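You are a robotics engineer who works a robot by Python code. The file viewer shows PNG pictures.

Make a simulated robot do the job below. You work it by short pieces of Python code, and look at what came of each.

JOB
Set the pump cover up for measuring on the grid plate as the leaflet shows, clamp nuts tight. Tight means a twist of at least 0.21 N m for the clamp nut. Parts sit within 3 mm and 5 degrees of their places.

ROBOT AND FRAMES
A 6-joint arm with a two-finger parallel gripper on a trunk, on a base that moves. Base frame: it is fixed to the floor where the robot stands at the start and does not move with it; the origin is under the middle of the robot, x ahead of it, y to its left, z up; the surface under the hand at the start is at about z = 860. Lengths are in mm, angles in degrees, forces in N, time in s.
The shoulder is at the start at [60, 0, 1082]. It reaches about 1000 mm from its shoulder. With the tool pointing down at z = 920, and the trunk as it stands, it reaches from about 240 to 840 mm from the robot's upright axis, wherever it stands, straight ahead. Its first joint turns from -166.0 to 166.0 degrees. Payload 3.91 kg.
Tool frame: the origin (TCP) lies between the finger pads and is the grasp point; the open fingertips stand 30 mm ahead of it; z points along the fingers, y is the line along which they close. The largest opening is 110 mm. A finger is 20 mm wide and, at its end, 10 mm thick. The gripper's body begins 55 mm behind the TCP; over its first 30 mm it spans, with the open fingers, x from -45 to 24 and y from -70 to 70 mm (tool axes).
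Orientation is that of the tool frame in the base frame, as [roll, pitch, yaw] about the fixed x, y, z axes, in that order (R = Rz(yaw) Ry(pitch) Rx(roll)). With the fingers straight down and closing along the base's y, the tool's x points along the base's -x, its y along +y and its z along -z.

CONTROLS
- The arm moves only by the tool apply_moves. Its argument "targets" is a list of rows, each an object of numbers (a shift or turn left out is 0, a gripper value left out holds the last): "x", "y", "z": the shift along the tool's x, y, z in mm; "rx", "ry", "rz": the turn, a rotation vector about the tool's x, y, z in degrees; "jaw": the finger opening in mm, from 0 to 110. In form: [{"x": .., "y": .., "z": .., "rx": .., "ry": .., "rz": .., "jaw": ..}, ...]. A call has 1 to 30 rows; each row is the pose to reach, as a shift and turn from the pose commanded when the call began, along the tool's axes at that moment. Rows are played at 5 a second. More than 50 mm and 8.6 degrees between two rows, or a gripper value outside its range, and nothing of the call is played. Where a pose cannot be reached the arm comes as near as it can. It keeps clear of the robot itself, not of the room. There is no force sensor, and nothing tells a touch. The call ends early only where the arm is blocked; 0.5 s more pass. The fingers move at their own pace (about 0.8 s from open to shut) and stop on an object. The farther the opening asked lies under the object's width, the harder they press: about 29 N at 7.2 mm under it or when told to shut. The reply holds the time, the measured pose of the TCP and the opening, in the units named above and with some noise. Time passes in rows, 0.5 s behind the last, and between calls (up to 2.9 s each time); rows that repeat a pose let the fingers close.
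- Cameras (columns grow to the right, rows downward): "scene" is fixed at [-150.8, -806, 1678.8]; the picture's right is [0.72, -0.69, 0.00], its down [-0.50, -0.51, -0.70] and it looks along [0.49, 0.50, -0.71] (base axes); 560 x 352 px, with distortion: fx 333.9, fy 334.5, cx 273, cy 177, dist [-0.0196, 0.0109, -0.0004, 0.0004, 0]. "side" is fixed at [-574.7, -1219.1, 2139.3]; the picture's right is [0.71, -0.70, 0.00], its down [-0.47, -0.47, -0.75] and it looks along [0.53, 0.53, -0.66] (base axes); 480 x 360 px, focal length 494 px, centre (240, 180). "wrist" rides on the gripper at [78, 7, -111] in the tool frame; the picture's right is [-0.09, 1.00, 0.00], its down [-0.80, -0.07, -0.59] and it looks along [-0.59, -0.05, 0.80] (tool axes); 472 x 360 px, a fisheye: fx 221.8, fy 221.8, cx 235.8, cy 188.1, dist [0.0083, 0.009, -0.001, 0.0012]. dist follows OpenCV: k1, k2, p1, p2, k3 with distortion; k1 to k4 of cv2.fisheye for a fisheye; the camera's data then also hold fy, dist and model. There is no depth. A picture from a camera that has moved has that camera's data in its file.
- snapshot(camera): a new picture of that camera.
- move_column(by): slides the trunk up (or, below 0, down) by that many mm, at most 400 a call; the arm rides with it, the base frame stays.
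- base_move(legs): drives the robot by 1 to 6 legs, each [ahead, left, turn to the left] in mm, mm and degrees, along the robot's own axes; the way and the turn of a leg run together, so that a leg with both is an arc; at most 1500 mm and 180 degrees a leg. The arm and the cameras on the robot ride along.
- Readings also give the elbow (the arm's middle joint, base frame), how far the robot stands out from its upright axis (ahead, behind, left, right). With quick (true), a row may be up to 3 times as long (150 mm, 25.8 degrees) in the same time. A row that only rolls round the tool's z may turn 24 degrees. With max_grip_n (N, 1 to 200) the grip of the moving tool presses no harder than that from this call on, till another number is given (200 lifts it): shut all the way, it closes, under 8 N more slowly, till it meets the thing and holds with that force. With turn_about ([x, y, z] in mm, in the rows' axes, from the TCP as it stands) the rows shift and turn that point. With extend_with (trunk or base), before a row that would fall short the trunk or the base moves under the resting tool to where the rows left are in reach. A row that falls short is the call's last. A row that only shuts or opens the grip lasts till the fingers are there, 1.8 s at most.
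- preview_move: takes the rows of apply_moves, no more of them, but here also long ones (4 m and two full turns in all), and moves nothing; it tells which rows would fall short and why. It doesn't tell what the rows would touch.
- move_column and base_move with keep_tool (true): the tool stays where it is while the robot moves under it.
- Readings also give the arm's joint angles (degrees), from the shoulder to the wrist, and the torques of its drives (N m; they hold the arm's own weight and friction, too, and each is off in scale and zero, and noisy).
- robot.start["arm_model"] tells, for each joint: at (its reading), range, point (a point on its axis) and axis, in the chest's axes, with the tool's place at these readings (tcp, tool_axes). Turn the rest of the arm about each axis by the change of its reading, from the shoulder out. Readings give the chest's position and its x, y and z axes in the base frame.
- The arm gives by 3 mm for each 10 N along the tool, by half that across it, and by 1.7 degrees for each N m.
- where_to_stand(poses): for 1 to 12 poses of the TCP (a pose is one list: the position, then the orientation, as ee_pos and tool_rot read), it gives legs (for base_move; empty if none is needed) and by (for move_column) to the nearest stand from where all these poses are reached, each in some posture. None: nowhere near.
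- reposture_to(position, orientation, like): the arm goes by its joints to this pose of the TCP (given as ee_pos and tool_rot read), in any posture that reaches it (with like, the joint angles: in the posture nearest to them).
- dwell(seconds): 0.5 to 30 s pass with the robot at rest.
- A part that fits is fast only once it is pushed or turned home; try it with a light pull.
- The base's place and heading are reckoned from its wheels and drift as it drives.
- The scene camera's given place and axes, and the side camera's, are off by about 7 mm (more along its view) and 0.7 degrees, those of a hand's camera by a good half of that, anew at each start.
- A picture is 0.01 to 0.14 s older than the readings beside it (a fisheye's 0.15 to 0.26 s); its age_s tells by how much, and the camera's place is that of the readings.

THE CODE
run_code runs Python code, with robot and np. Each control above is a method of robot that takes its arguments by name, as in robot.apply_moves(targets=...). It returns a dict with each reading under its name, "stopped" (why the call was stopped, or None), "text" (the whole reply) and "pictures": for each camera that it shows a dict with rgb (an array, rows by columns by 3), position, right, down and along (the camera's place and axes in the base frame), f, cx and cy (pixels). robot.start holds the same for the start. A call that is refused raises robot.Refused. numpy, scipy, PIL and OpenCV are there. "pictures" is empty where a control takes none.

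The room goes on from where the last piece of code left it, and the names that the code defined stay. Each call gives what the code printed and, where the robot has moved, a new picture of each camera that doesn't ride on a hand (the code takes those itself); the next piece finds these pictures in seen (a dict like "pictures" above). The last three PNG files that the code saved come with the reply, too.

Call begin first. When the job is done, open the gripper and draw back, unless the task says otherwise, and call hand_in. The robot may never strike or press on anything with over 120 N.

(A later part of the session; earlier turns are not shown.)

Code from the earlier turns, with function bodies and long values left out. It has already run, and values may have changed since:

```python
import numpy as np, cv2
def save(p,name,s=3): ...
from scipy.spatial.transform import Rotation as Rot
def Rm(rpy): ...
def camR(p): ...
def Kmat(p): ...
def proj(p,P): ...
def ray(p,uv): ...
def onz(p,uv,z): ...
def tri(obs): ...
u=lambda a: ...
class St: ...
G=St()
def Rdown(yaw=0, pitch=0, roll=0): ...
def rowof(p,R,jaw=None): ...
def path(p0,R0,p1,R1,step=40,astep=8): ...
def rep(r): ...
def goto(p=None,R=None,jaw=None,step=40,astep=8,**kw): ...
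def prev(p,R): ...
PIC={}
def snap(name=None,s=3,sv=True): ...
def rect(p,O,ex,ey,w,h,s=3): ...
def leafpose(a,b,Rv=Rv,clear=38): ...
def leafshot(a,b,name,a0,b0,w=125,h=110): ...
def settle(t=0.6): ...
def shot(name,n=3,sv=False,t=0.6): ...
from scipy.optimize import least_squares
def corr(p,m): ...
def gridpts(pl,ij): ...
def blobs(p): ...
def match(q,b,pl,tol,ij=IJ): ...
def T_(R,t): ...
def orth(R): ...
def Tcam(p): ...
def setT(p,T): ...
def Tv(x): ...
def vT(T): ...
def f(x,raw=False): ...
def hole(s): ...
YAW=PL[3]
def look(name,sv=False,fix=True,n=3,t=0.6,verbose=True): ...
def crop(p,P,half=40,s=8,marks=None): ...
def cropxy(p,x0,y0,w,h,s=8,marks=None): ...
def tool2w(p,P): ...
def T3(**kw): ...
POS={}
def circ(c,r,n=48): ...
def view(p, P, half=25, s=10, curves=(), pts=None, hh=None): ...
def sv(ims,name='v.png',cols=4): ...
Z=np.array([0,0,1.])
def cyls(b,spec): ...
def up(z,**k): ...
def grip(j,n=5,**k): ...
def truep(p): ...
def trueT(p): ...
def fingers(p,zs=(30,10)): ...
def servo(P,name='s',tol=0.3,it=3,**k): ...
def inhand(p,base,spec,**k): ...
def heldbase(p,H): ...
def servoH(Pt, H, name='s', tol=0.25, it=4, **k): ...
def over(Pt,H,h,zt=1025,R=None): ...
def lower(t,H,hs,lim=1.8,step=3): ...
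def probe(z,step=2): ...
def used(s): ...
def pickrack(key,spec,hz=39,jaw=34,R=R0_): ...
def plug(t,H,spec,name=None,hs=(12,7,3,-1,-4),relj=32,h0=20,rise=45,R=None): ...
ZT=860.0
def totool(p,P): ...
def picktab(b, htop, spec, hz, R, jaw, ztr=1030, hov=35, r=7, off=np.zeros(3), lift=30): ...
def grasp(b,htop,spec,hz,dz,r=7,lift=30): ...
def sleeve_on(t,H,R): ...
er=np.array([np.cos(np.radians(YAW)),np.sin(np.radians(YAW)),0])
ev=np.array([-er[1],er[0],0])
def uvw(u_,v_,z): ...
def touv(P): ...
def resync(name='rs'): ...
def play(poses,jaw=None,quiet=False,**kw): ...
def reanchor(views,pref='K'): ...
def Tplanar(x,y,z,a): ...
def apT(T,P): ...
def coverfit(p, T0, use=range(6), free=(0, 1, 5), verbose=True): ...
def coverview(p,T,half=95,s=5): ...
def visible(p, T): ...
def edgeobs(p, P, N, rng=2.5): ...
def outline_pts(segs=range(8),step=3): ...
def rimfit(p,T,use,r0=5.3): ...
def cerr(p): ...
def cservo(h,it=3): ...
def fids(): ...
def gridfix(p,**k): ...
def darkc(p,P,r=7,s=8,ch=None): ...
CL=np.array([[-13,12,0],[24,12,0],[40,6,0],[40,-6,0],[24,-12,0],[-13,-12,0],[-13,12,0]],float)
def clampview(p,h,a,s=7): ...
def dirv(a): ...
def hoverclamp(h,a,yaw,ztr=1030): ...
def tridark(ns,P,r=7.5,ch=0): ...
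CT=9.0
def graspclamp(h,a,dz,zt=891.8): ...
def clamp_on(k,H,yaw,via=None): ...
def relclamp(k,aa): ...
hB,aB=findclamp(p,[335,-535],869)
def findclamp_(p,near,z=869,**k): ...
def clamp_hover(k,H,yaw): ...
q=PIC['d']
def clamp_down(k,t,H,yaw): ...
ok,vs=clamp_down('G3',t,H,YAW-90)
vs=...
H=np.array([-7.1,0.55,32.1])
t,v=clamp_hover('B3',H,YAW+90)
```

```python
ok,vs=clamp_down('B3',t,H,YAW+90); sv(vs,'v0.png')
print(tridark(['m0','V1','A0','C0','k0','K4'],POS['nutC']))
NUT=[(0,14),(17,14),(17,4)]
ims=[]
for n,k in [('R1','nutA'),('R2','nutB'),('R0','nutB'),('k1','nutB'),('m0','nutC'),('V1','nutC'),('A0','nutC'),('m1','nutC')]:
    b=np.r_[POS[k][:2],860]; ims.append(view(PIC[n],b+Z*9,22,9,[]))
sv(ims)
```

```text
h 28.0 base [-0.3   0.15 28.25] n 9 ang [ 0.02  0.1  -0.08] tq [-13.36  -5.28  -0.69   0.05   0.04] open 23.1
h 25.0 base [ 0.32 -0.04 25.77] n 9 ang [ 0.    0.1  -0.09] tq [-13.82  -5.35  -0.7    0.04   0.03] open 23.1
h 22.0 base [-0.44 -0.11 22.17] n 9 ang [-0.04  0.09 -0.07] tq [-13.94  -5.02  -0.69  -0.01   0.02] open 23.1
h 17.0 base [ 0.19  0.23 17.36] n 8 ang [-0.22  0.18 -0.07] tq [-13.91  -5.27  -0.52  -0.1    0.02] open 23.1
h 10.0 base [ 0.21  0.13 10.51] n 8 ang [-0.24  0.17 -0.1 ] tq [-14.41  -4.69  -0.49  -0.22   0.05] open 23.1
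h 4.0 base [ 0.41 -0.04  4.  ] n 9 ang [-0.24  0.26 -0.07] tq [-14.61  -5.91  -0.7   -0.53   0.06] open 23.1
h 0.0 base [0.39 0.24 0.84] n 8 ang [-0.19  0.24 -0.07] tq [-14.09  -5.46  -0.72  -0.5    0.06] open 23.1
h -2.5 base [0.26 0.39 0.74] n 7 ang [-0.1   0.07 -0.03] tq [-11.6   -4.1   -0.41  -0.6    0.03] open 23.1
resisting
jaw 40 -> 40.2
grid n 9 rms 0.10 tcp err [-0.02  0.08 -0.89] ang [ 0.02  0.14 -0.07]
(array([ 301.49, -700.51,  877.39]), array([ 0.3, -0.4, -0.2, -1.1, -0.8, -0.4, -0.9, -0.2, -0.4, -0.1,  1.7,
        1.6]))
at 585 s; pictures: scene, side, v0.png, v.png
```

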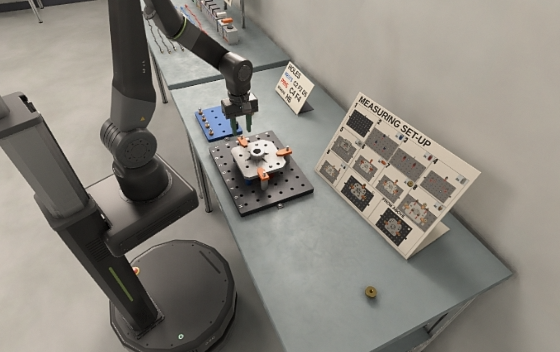

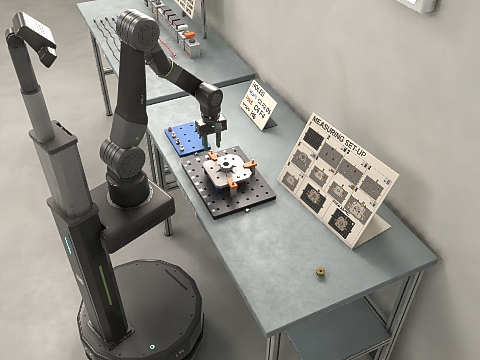

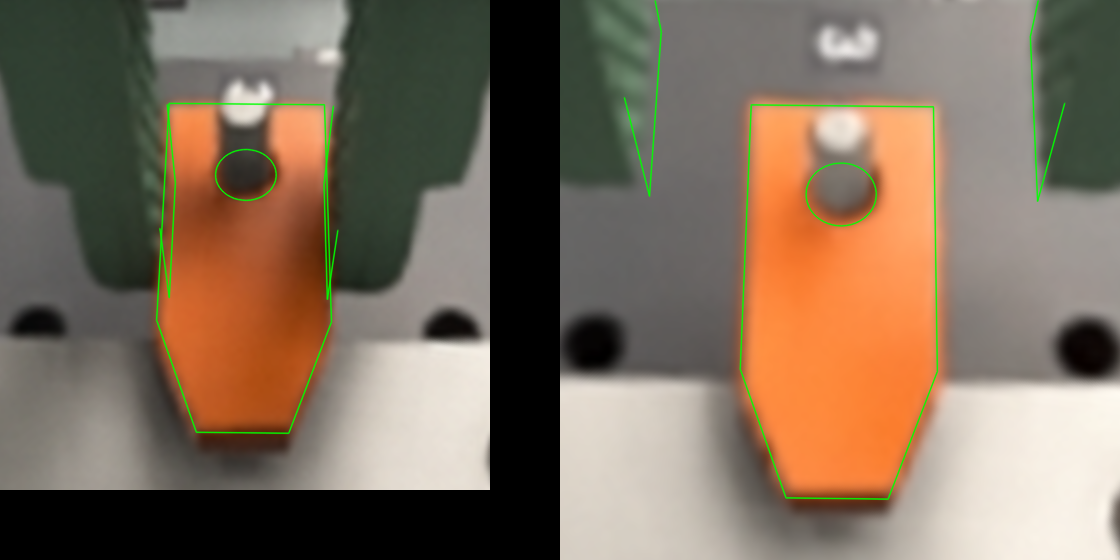

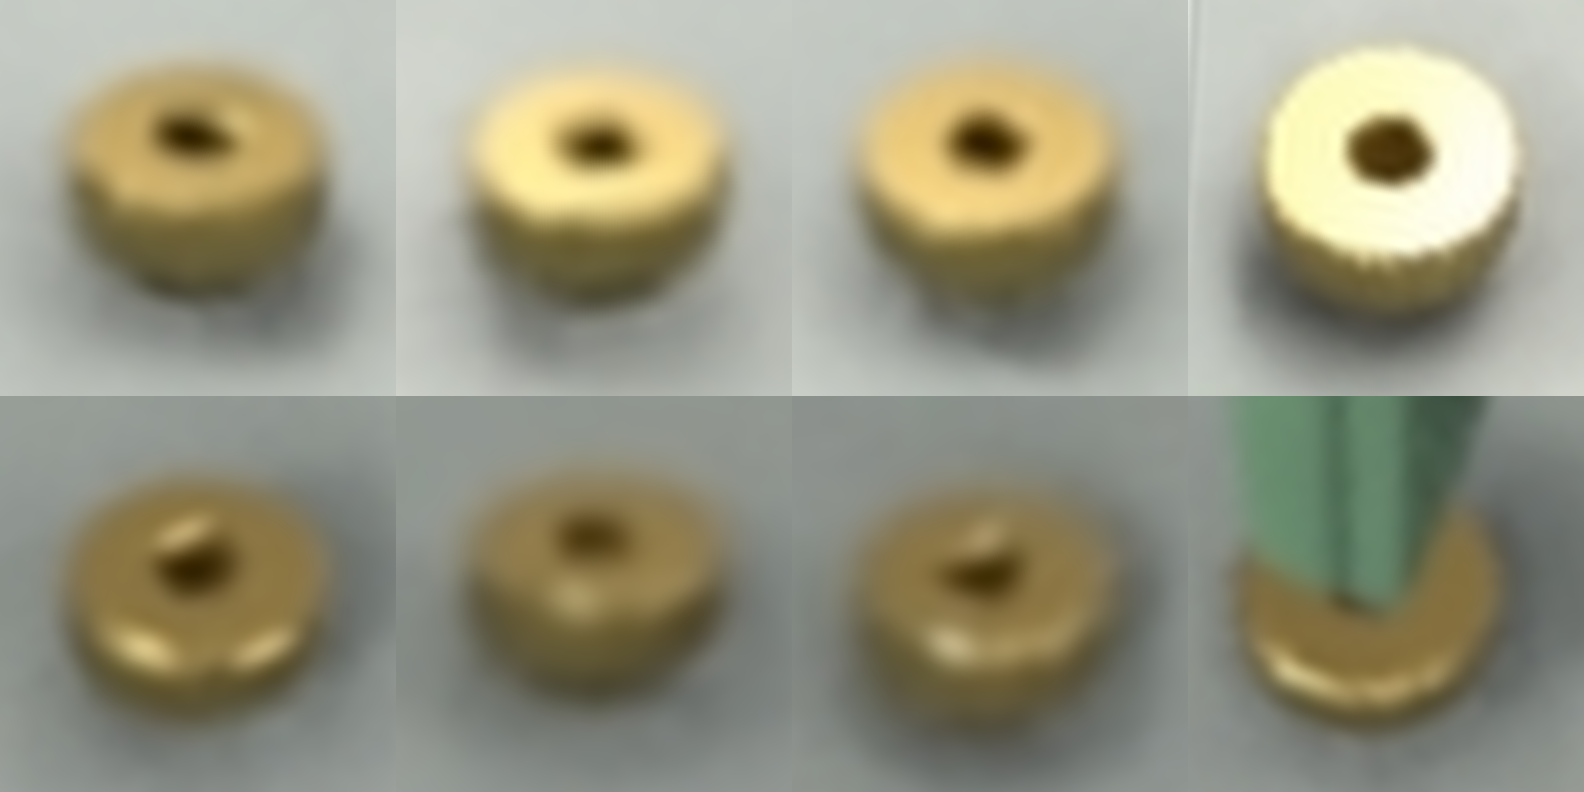

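```python
NH=16.8
NUT=[(6,14),(NH,14),(NH,4)]
def nutfit(p,c,r0=14):
    # fit the top rim (far half, plus hole) in the plane of the top
    c=np.array(c,float); r=r0
    d=c-p['position']; a0=np.arctan2(d[1],d[0])
    for it in range(2):
        a=a0+np.linspace(-np.pi,np.pi,48,endpoint=False); N=np.c_[np.cos(a),np.sin(a),0*a]
        off,m=edgeobs(p,c+N*r,N,2.0); ok=m>0.4
        s=least_squares(lambda x:np.r_[(N[ok,:2]@x[:2]+x[2]-off[ok]),(r+x[2]-r0)*3],np.zeros(3),loss='soft_l1',f_scale=.2); c[:2]+=s.x[:2]; r+=s.x[2]
    return c,r,ok.sum()
def hovernut(b,yaw):
    R=Rdown(yaw); up(max(1020,G.p[2]),quiet=True)
    goto([b[0],b[1],G.p[2]],R,jaw=46,quiet=True); goto([b[0],b[1],940],step=30,quiet=True); goto([b[0],b[1],922],step=8,quiet=True)
    p=look('h'); c=darkc(p,np.r_[b[:2],ZT+NH],8,ch=0); c2,r,n=nutfit(p,c); print('nut',c,c2,r,n)
    b=(c+c2)/2-Z*NH; v=view(p,b+Z*10,25,9,cyls(b,NUT)+fingers(p))
    e=b-R@np.array([0,.55,0])-truep(p); e[2]=0; goto(G.p+e,quiet=True)
    return b,truep(p)[2]-G.p[2],v
def graspnut(b,dz):
    up(895-dz,step=6,quiet=True); grip(34,n=3); grip(0); p1=look('g1')
    c=darkc(p1,b+Z*NH,8,ch=0); c2,r,n=nutfit(p1,b+Z*NH); print('hole in tool',totool(p1,c-Z*NH),'rim',totool(p1,c2-Z*NH),r,n)
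    H=totool(p1,c2-Z*NH); H[1]=.55; v1=view(p1,b+Z*10,25,9,cyls(heldbase(p1,H),NUT))
    up(G.p[2]+8,step=4,quiet=True); up(G.p[2]+25,step=10,quiet=True); p3=look('g3')
    bw=heldbase(p3,H); c2,r,n=nutfit(p3,bw+Z*NH); print('lifted rim',totool(p3,c2-Z*NH),r,n)
    return H,[v1,view(p3,bw+Z*10,25,9,cyls(bw,NUT))]
up(1030,quiet=True); goto([520,0,1030],Rdown(0),quiet=True)
b,dz,v=hovernut(np.array([591.3,104.4,860]),0)
H,vs=graspnut(b,dz); sv([v]+vs)
```

```text
grid n 7 rms 0.11 tcp err [-0.55  0.23 -0.12] ang [0.03 0.09 0.15]
nut [591.3  103.88 876.8 ] [591.3  103.78 876.8 ] 13.7153266381514 48
jaw 34 -> 34.4
jaw 0 -> 26.8
no fix 3
hole in tool [-0.31  0.14 35.12] rim [-0.42  0.27 35.12] 14.009193957576628 32
grid n 9 rms 0.10 tcp err [-0.63  0.5   0.24] ang [-0.02  0.21  0.14]
lifted rim [-0.49  0.34 35.12] 13.979813520996332 29
at 600 s; pictures: scene, side, v.png
```

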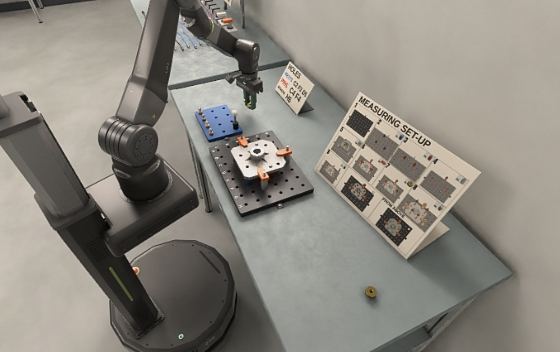

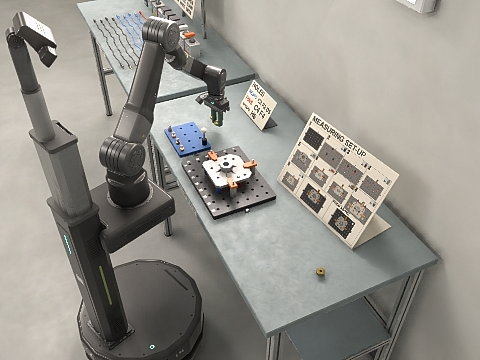

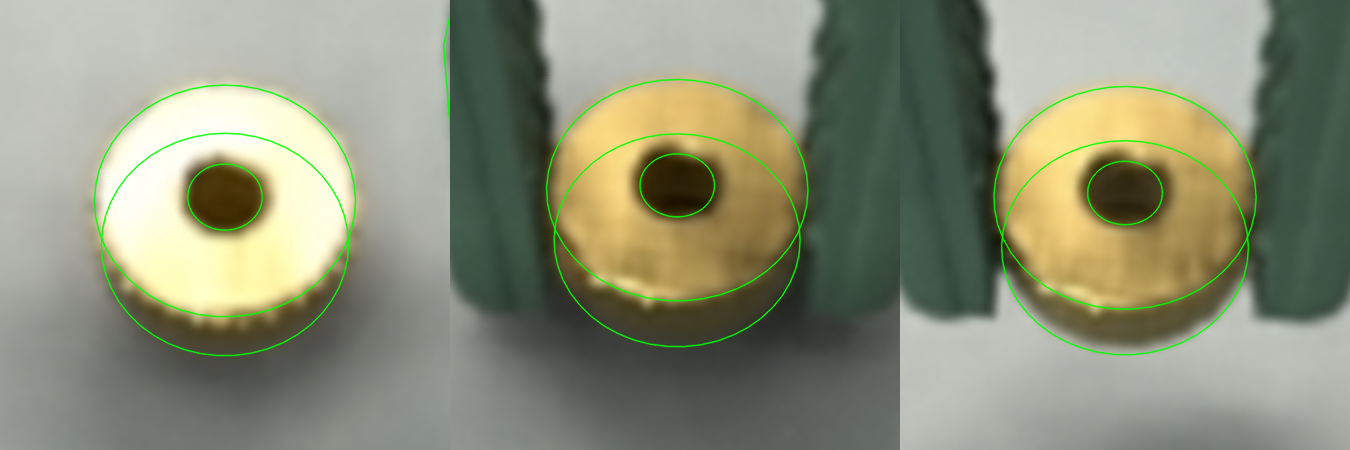

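```python
H=np.array([-0.45,0.45,35.12])
def yawto(y0,y1,P=None,H=None,dz=0,step=8,**k):
    # turn about the vertical through tool point H from yaw y0 to y1
    Hh=np.zeros(3) if H is None else H
    c=G.p+G.R@Hh; n=int(max(1,np.ceil(abs(y1-y0)/step))); Rb=G.R.copy(); ps=[]
    for i in range(1,n+1):
        R=Rot.from_euler('z',(y1-y0)*i/n,degrees=True).as_matrix()@Rb; ps.append((c+Z*dz*i/n-R@Hh,R))
    G.yaw=y1
    return play(ps,**k)
t=hole('B3'); up(1040,quiet=True); goto([420,-50,1040],quiet=True); yawto(0,150,step=15)
over(t,H,80,zt=1020); p=servoH(t+Z*80,H,tol=.3); print(G.last['joint angles'])
o=lower(t,H,[75,73,71,69,67,65,63,61,59,57,55,53],step=2,lim=1.6)
sv([view(p,heldbase(p,H)+Z*8,22,7,cyls(heldbase(p,H),NUT),hh=28) for p in o],cols=5)
```

```text
t 605.5 pos [ 419.8  -48.6 1039.3] err [-0.2  1.4 -0.7] aerr [-0.01 -0.22 -0.2 ] open 26.8 stop None
grid n 17 rms 0.15 tcp err [-0.31  0.8  -0.32] ang [-0.1  -0.26 -0.09]
grid n 18 rms 0.18 tcp err [ 0.26  0.56 -0.53] ang [-0.09 -0.24 -0.09]
grid n 17 rms 0.13 tcp err [ 0.1   0.84 -0.66] ang [-0.09 -0.23 -0.09]
left [ 0.17 -0.28  0.66]
[0.0, 24.4, 0.0, 112.0, -0.2, 43.4, -149.6]
h 75.0 base [-0.29  0.06 75.84] n 17 ang [-0.1  -0.29 -0.13] tq [-13.81  -5.57  -0.7   -0.04   0.03] open 26.8
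h 73.0 base [-0.47 -0.12 73.51] n 18 ang [-0.11 -0.3  -0.12] tq [-13.54  -5.43  -0.72  -0.05   0.03] open 26.8
h 71.0 base [ 0.26 -0.01 71.68] n 19 ang [-0.09 -0.25 -0.12] tq [-13.71  -5.43  -0.71   0.01   0.02] open 26.8
h 69.0 base [-0.17  0.19 69.25] n 18 ang [-0.13 -0.23 -0.1 ] tq [-13.42  -5.21  -0.53   0.02   0.02] open 26.8
h 67.0 base [ 0.37 -0.05 67.66] n 18 ang [-0.12 -0.23 -0.1 ] tq [-13.71  -5.26  -0.59  -0.1    0.01] open 26.8
h 65.0 base [-0.13  0.2  65.13] n 18 ang [-0.14 -0.25 -0.11] tq [-13.65  -5.23  -0.53  -0.07   0.02] open 26.8
h 63.0 base [-0.03  0.01 63.23] n 19 ang [-0.15 -0.24 -0.12] tq [-13.9   -5.27  -0.56  -0.12   0.02] open 26.8
h 61.0 base [-0.17 -0.36 61.49] n 16 ang [-0.09 -0.2  -0.1 ] tq [-14.24  -5.48  -0.42  -0.31   0.09] open 26.8
h 59.0 base [-0.12 -0.43 61.5 ] n 16 ang [ 0.   -0.21 -0.11] tq [-11.8   -4.7   -0.35  -0.48   0.  ] open 26.8
resisting
at 621 s; pictures: scene, side, v.png
```

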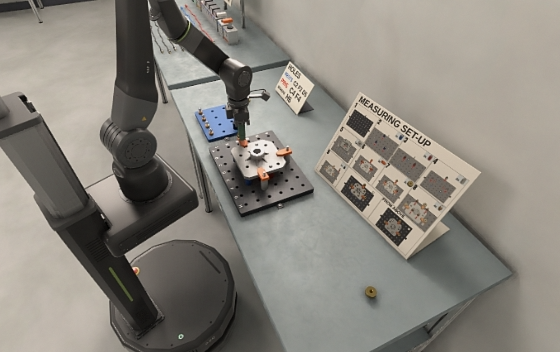

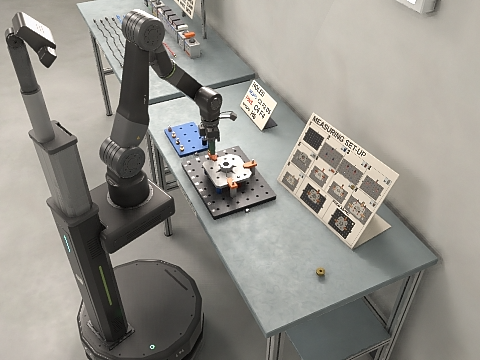

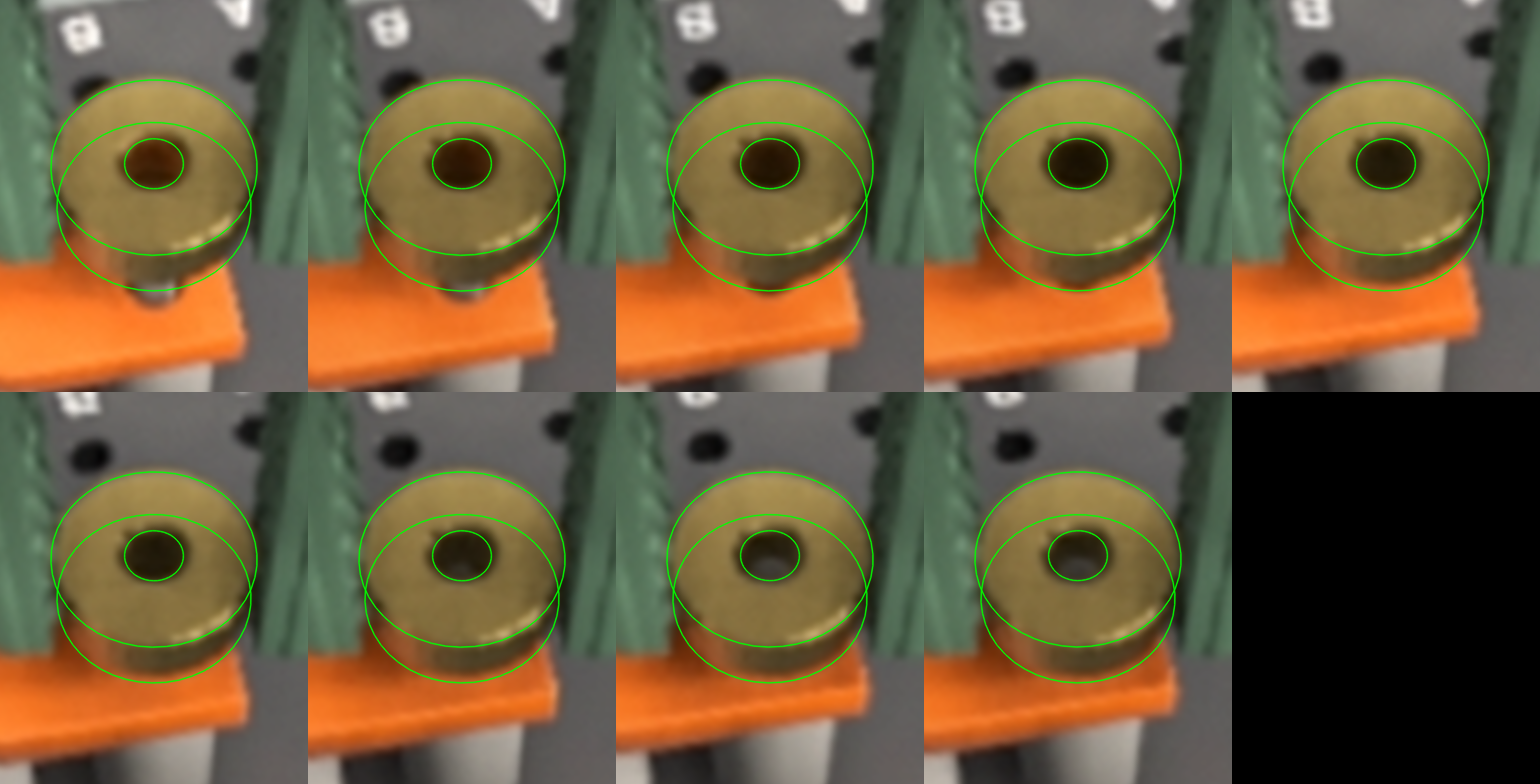

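```python
def tq7(n=3):
    v=[]
    for i in range(n): r=settle(.5); v.append(r['joint torques'][6])
    return np.mean(v)
def nutstate(t,H,lab=''):
    p=look('n',n=2,verbose=False,t=.5); e=heldbase(p,H)-t; cmd=(G.p+G.R@H-t)
    L=G.last; ae=Rot.from_matrix(Rm(L['tool_rot'])@G.R.T).as_rotvec(degrees=True)
    print(lab,'yaw %.0f'%G.yaw,'nut',e,'cmd',cmd,'n',p['ng'],'aerr',p.get('aerr'),'q7',L['joint angles'][6],'tq',np.array(L['joint torques'])[[1,3,4,5,6]],'open',L['opening'])
    return p,e,cmd
def topv(p,k,z=934.5,half=45,s=4):
    c=hole(k); return rect(p,np.r_[c[:2],z]+half*er+half*ev,-ev,-er,2*half,2*half,s)
G.yaw=150; o=[]
p,e,cmd=nutstate(t,H)
for i in range(10):
    dzz=(e[2]-2.0)-cmd[2]-0.1
    yawto(G.yaw,G.yaw-30,H=H,dz=float(np.clip(dzz,-1,0.5)),step=6,quiet=True)
    p,e2,cmd=nutstate(t,H); o.append(p)
    if p['ng']>=5: e=e2
    if abs(G.last['joint torques'][6])>0.2: break
sv([topv(q,'B3') for q in o],cols=5)
```

```text
yaw 150 nut [-0.14 -0.41 61.47] cmd [-0.41 -0.51 59.66] n 17 aerr [-0.   -0.25 -0.13] q7 -149.9 tq [-11.59  -4.59  -0.42  -0.52   0.02] open 26.8
 yaw 120 nut [-0.12 -0.72 61.46] cmd [-0.41 -0.51 59.37] n 12 aerr [ 0.02 -0.15  0.15] q7 -120.0 tq [-11.75  -4.76  -0.41  -0.47   0.06] open 26.8
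 yaw 90 nut [-0.1  -0.7  60.83] cmd [-0.41 -0.51 59.36] n 7 aerr [ 0.17 -0.23 -0.13] q7 -89.6 tq [-11.64  -4.98  -0.43  -0.43   0.08] open 26.8
 yaw 60 nut [-0.12 -0.58 60.79] cmd [-0.41 -0.51 58.73] n 8 aerr [-0.06  0.06  0.03] q7 -59.5 tq [-11.65  -4.81  -0.45  -0.44   0.09] open 26.8
 yaw 30 nut [-0.28 -0.49 61.25] cmd [-0.41 -0.51 58.69] n 13 aerr [ 0.08 -0.23 -0.  ] q7 -30.2 tq [-11.64  -4.15  -0.72  -0.21   0.05] open 26.8
 yaw 0 nut [-0.13 -0.36 61.05] cmd [-0.41 -0.51 59.15] n 22 aerr [ 0.05 -0.18 -0.04] q7 0.0 tq [-11.5   -4.28  -0.68  -0.2    0.05] open 26.8
 yaw -30 nut [-0.07 -0.32 60.72] cmd [-0.41 -0.51 58.95] n 19 aerr [ 0.01 -0.2   0.26] q7 30.1 tq [-11.36  -3.49  -0.44   0.05   0.08] open 26.8
 yaw -60 nut [-0.01 -0.36 60.73] cmd [-0.41 -0.51 58.62] n 17 aerr [-0.07 -0.18  0.19] q7 60.5 tq [-11.68  -3.42  -0.25   0.04   0.04] open 26.8
 yaw -90 nut [-0.06 -0.39 60.42] cmd [-0.41 -0.51 58.63] n 16 aerr [-0.05 -0.4   0.03] q7 90.6 tq [-11.43  -3.45  -0.29   0.08   0.06] open 26.8
 yaw -120 nut [-0.   -0.44 60.21] cmd [-0.41 -0.51 58.32] n 13 aerr [-0.08 -0.21 -0.09] q7 120.7 tq [-11.63  -4.16   0.    -0.13   0.07] open 26.8
 yaw -150 nut [ 0.06 -0.52 60.27] cmd [-0.41 -0.51 58.11] n 15 aerr [ 0.18 -0.33  0.  ] q7 150.3 tq [-11.46  -4.01  -0.04  -0.17   0.04] open 26.8
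at 640 s; pictures: scene, side, v.png
```

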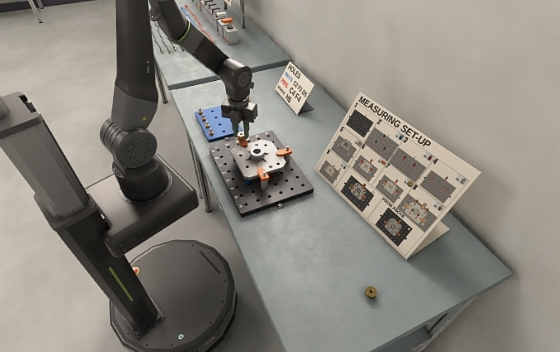

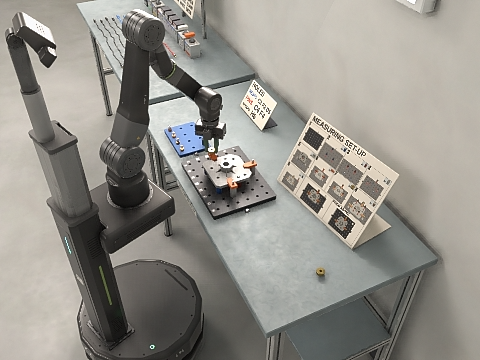

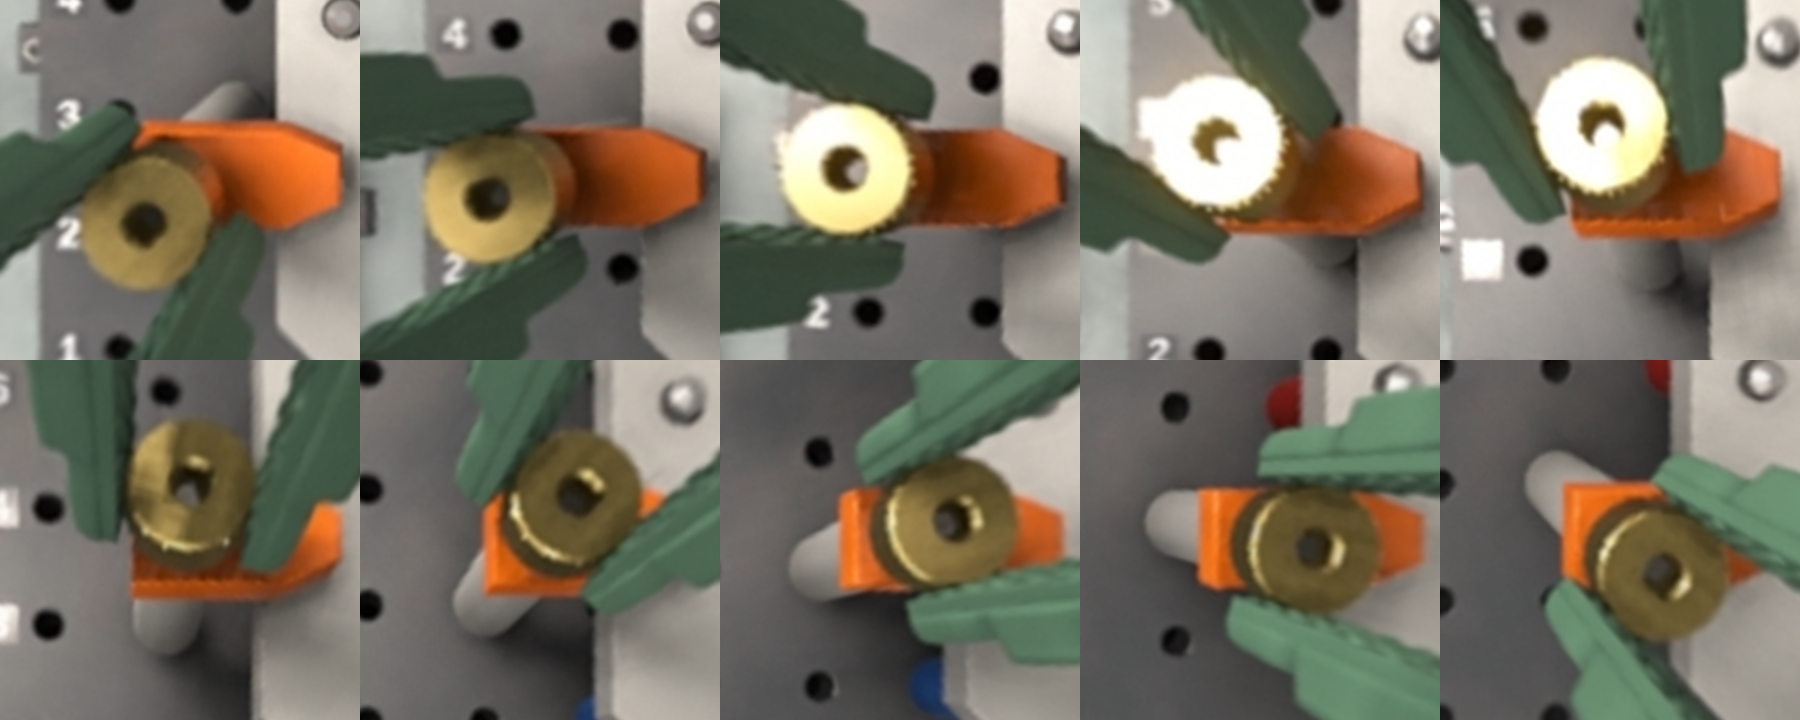

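```python
def nutz(p,k,h):
    t=hole(k)
    for i in range(2):
        c,r,n=nutfit(p,t+Z*(h+NH)); d=c-p['position']; dh=d[:2]/np.linalg.norm(d[:2])
        h+=((c-t)[:2]@dh)*(-d[2])/np.linalg.norm(d[:2])
    return h,(c-t)[:2]
HN=np.array([0,0.5,35.3])
def rewind(k,h,y0):
    t=hole(k)
    c=G.p+G.R@H; goto(G.p+Z*(t[2]+h-c[2]),quiet=True); grip(40,n=3)
    c=G.p+G.R@HN; tgt=t+Z*h+G.off; goto(G.p+tgt-c,quiet=True)
    yawto(G.yaw,y0,H=HN,step=20,quiet=True)
    p=look('r',n=2,verbose=False); hz,res=nutz(p,k,h); e=heldbase(p,HN)-t
    print('open: nut h %.2f'%hz,res,'tool',e,'n',p['ng'],'tq7',G.last['joint torques'][6])
    return p,hz
def stroke(k,h,y1,step=30,lim=0.17,pitch=1.3):
    t=hole(k); grip(0,n=4); tqs=[]
    while G.yaw>y1+1:
        d=min(step,G.yaw-y1); r=yawto(G.yaw,G.yaw-d,H=HN,dz=-pitch*d/360,step=8,quiet=True); h-=pitch*d/360; G.turned+=d
        tqs.append(r['joint torques'][6])
        if tqs[-1]>lim: break
    print('stroke to',G.yaw,'turned',G.turned,'h~%.2f'%h,'tq',tqs,'open',r['opening'])
    return h,tqs[-1]>lim
G.off=np.array([-0.1,-0.2,0]); G.turned=300
h=60.2; o=[]
for i in range(2):
    p,hz=rewind('B3',h,155); H=HN; o.append(topv(p,'B3'))
    h,hit=stroke('B3',h,-160); p,e,cmd=nutstate(t,HN)
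    if hit: break
sv(o)
```

```text
jaw 40 -> 40.8
open: nut h 60.34 [-0.16 -0.37] tool [ 0.06  0.64 59.93] n 17 tq7 0.06
jaw 0 -> 26.6
stroke to -160 turned 615 h~59.06 tq [0.04, 0.01, 0.03, 0.03, 0.02, -0.04, -0.02, 0.04, 0.06, -0.04, 0.0] open 26.6
 yaw -160 nut [ 0.08 -0.42 58.53] cmd [-0.1  -0.2  59.06] n 15 aerr [ 0.06 -0.06  0.23] q7 159.9 tq [-14.44  -5.34  -0.38   0.01  -0.04] open 26.6
jaw 40 -> 39.8
open: nut h 59.26 [-0.15 -0.35] tool [ 0.28  0.27 58.5 ] n 15 tq7 0.08
jaw 0 -> 26.7
stroke to -160 turned 930 h~57.92 tq [0.03, 0.07, 0.06, 0.03, 0.04, 0.02, 0.04, 0.05, 0.04, 0.03, 0.02] open 26.6
 yaw -160 nut [-0.69 -0.6  57.88] cmd [-0.1  -0.2  57.92] n 15 aerr [ 0.09  0.05 -0.17] q7 160.3 tq [-13.05  -5.09   0.05  -0.13   0.  ] open 26.6
at 680 s; pictures: scene, side, v.png
```

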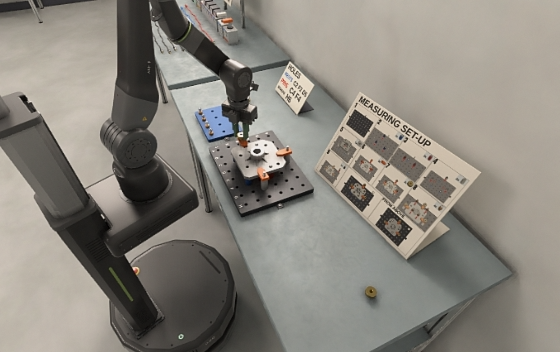

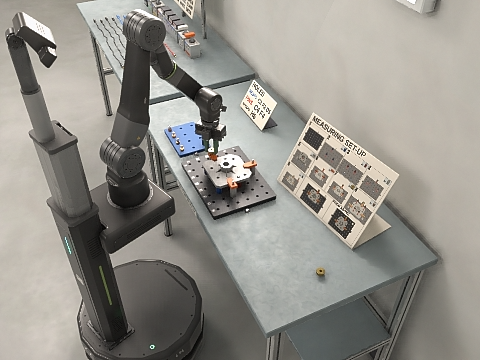

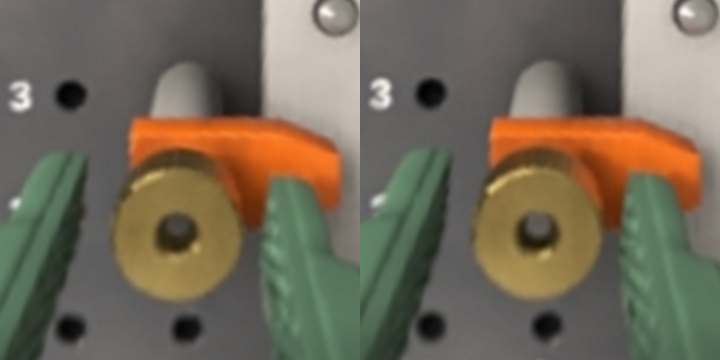

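```python
o=[]
for i in range(4):
    p,hz=rewind('B3',h,155); o.append(topv(p,'B3')); h=0.5*h+0.5*(hz-0.15)
    h,hit=stroke('B3',h,-160,step=15,lim=0.15,pitch=1.25); p,e,cmd=nutstate(t,HN)
    if hit: break
o.append(topv(p,'B3')); sv(o,cols=5)
```

```text
jaw 40 -> 40.6
open: nut h 58.22 [-0.14 -0.33] tool [ 0.2   0.99 57.45] n 15 tq7 0.05
jaw 0 -> 26.6
stroke to -160 turned 1245 h~56.90 tq [0.04, 0.03, 0.0, 0.01, 0.01, 0.03, 0.05, 0.05, 0.01, 0.06, 0.05, 0.01, 0.02, 0.0, 0.02, 0.05, 0.02, 0.04, 0.05, 0.02, -0.01] open 26.6
 yaw -160 nut [-0.15 -0.65 56.62] cmd [-0.1  -0.2  56.83] n 14 aerr [-0.06 -0.09 -0.2 ] q7 160.8 tq [-12.33  -4.85   0.18  -0.27   0.05] open 26.6
jaw 40 -> 40.7
open: nut h 57.10 [-0.14 -0.32] tool [ 0.45  0.76 55.74] n 16 tq7 0.08
jaw 0 -> 26.5
stroke to -40 turned 1440 h~56.25 tq [0.06, 0.03, 0.03, 0.05, -0.01, 0.01, -0.01, 0.06, 0.05, 0.07, 0.14, 0.12, 0.16] open 26.4
 yaw -40 nut [ 0.44 -0.67 54.66] cmd [-0.1  -0.2  56.23] n 18 aerr [0.11 0.11 0.07] q7 40.3 tq [-13.21  -3.48   0.07   0.32   0.15] open 26.4
at 719 s; pictures: scene, side, v.png
```

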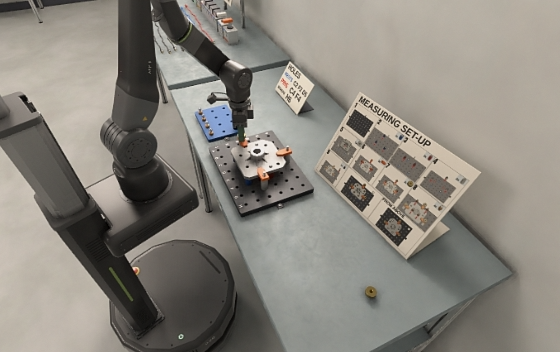

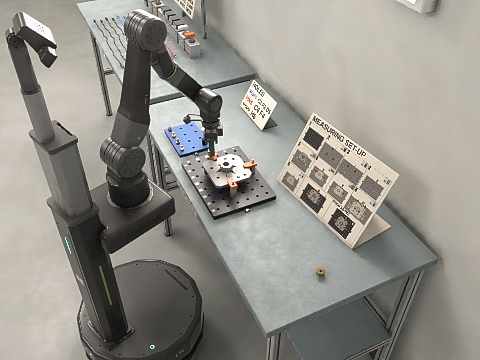

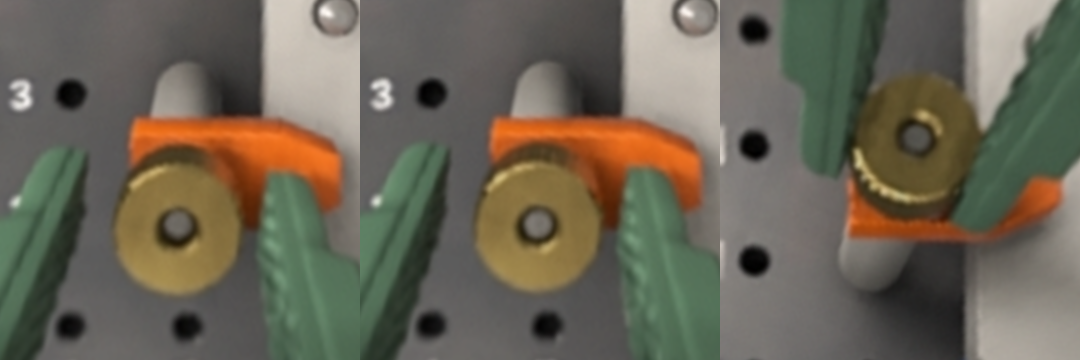

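```python
def tighten(k,target=0.40,nmax=20,d=6):
    o=[];log=[]
    for i in range(nmax):
        if G.last['joint angles'][6]>163: print('wrist end'); break
        r=yawto(G.yaw,G.yaw-d,H=HN,dz=-1.25*d/360,quiet=True); G.turned+=d; a=r['joint torques'][6]; b_=settle(.5)['joint torques'][6]
        log.append((G.yaw,a,b_,r['opening']))
        if i%2==0: o.append(topv(look('n',n=1,verbose=False,t=.5),k))
        if (a+b_)/2>=target: break
    print(np.array(log).T); o.append(topv(look('n',n=2,verbose=False,t=.5),k))
    return o,(a+b_)/2
o,tq=tighten('B3',0.40,12); sv(o,cols=4)
```

```text
[[ -46.    -52.    -58.    -64.    -70.    -76.    -82.    -88.    -94.
  -100.   -106.   -112.  ]
 [   0.18    0.19    0.19    0.18    0.17    0.2     0.17    0.16    0.19
     0.24    0.21    0.19]
 [   0.12    0.14    0.12    0.12    0.17    0.16    0.17    0.16    0.16
     0.16    0.07    0.18]
 [  26.4    26.4    26.4    26.4    26.4    26.4    26.5    26.5    26.4
    26.5    26.5    26.5 ]]
at 735 s; pictures: scene, side, v.png
```

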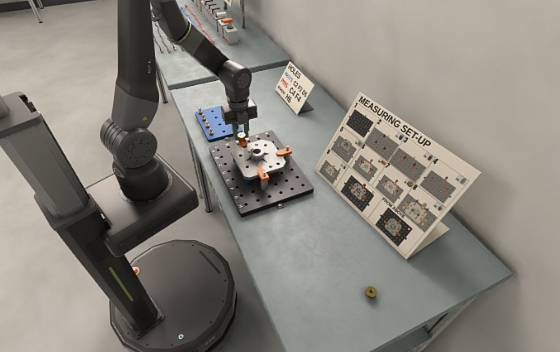

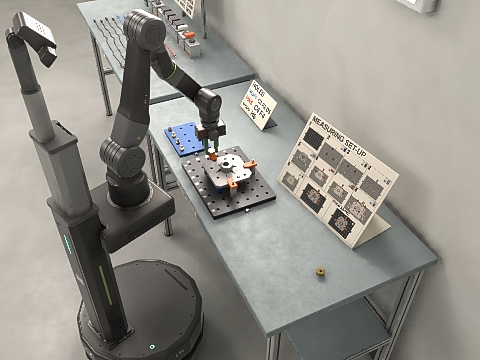

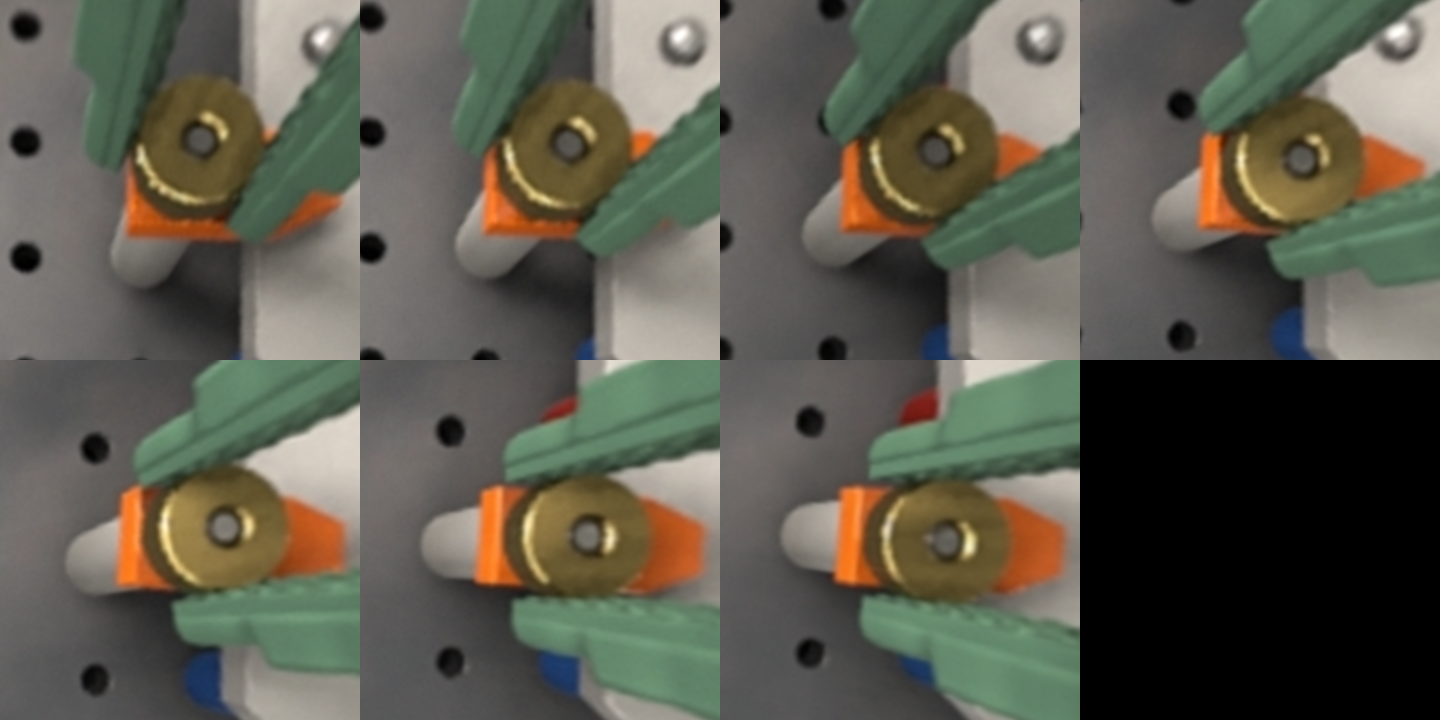

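```python
h=56.1
def clampang(p,k,a0,z=934.6):
    c=hole(k); T=Tplanar(c[0],c[1],z,a0); P=[];N=[]
    for i in range(6):
        a,b_=CL[i],CL[i+1]; L=np.linalg.norm(b_-a); d=(b_-a)/L
        for s in np.arange(2,L-1.9,1.5): P.append(a+d*s); N.append([-d[1],d[0],0])
    return T,np.array(P),np.array(N)
p,hz=rewind('B3',h,70)
T=Tplanar(t[0],t[1],934.6,YAW-90)
def cview(p,k,a,s=10):
    c=hole(k); T=Tplanar(c[0],c[1],934.6,a); O=apT(T,[-25,25,0])[0]
    im=rect(p,O,T[:3,0],-T[:3,1],75,50,s).copy(); Q=np.c_[CL[:,0]+25,25-CL[:,1]]*s
    cv2.polylines(im,[np.round(Q).astype(np.int32)],False,(0,255,0),1,cv2.LINE_AA); return im
v1=cview(p,'B3',YAW-90)
yawto(70,155,H=HN,step=20,quiet=True); p=look('r',n=3,verbose=False); print(nutz(p,'B3',h))
sv([cview(PIC['a'],'B3',YAW-90),v1,cview(p,'B3',YAW-90)],cols=2)
```

```text
jaw 40 -> 40.9
open: nut h 55.66 [-0.16  0.05] tool [ 0.34  0.94 54.36] n 7 tq7 0.04
(np.float64(56.0791211482098), array([-0.15, -0.35]))
at 743 s; pictures: scene, side, v.png
```

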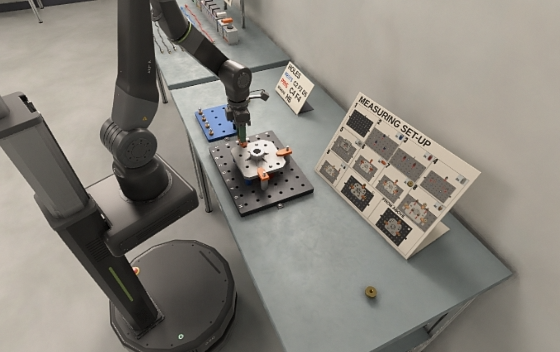

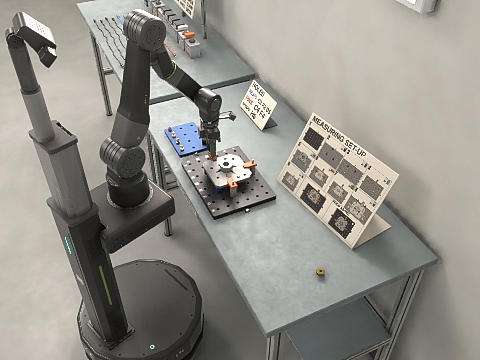

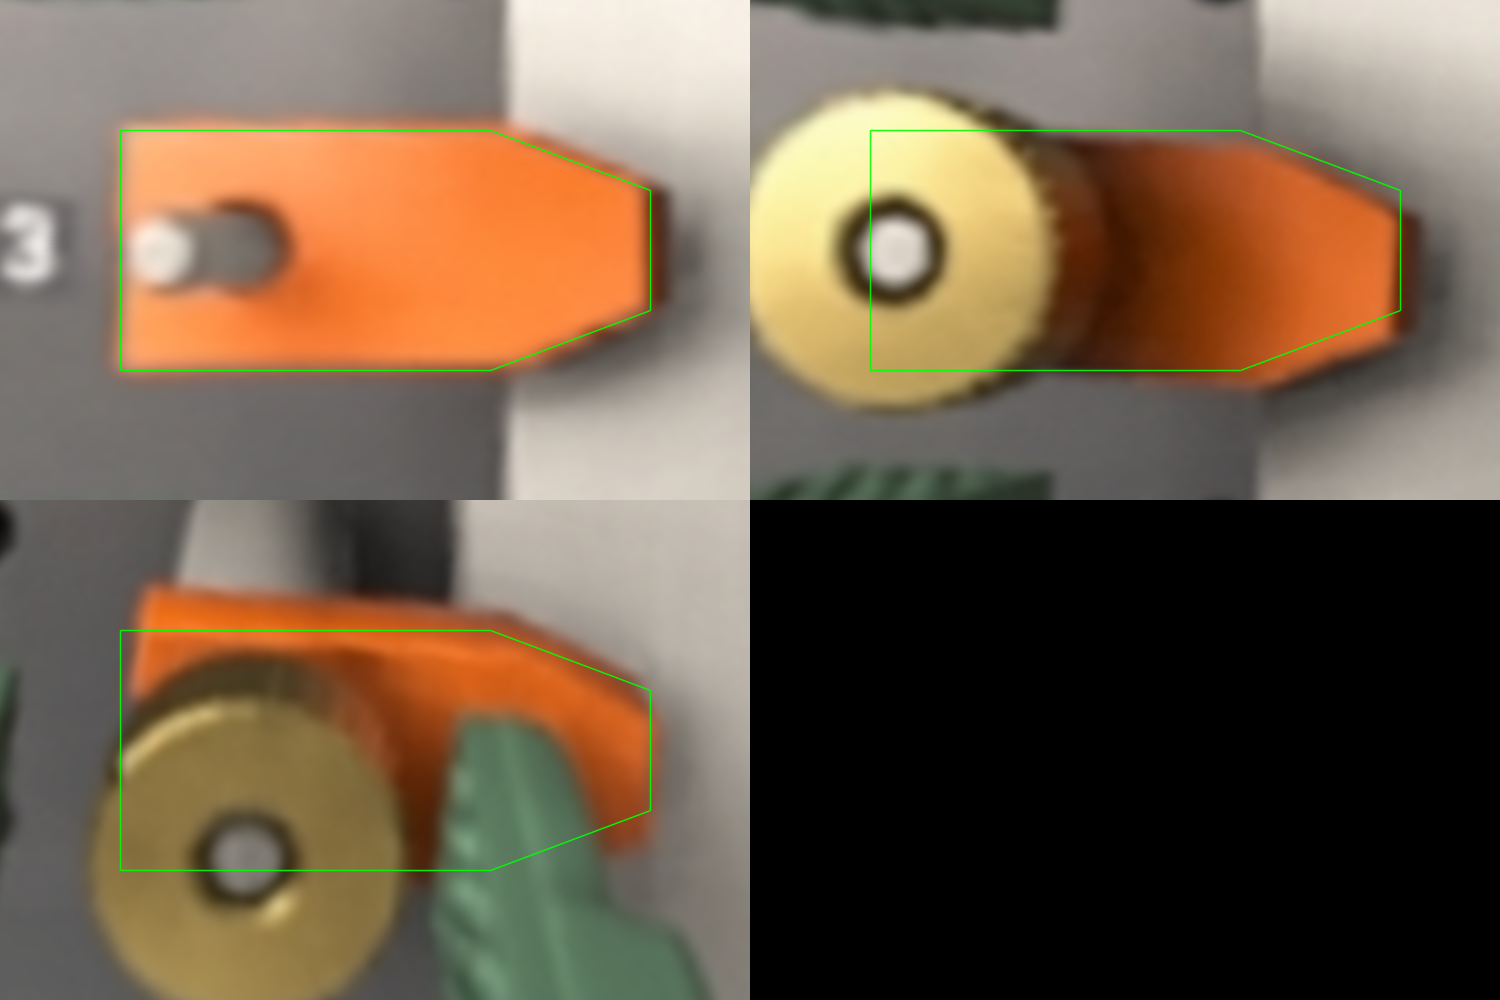

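```python
yawto(155,140,H=HN,step=20,quiet=True)
z0q=[settle(.5)['joint torques'][6] for i in range(4)]; print('free',z0q)
grip(0,n=4)
def tighten(k,target=0.40,nmax=20,d=6,every=2):
    o=[];log=[]
    for i in range(nmax):
        if G.last['joint angles'][6]>163: print('wrist end'); break
        r=yawto(G.yaw,G.yaw-d,H=HN,dz=-1.25*d/360,quiet=True); G.turned+=d; a=r['joint torques'][6]; b_=settle(.5)['joint torques'][6]
        log.append((G.turned,G.yaw,a,b_,r['opening'])); 
        if i%every==0: o.append(look('n',n=1,verbose=False,t=.5))
        if (a+b_)/2>=target: break
    print(np.array(log).T); o.append(look('n',n=2,verbose=False,t=.5))
    return o,(a+b_)/2
o,tq=tighten('B3',0.36,12,d=8); sv([cview(q,'B3',YAW-90,6) for q in o],cols=4)
```

```text
free [0.0, 0.04, 0.03, 0.0]
jaw 0 -> 26.8
[[1520.   1528.   1536.   1544.   1552.   1560.   1568.   1576.   1584.
  1592.   1600.   1608.  ]
 [ 132.    124.    116.    108.    100.     92.     84.     76.     68.
    60.     52.     44.  ]
 [   0.14    0.3     0.33    0.28    0.2     0.17    0.19    0.32    0.2
     0.13    0.09    0.31]
 [   0.1     0.16    0.17    0.16    0.17    0.19    0.12    0.19    0.17
     0.12    0.05    0.2 ]
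 [  27.     26.8    26.8    26.8    26.5    26.4    26.9    27.     27.2
    27.1    26.7    26.6 ]]
at 762 s; pictures: scene, side, v.png
```

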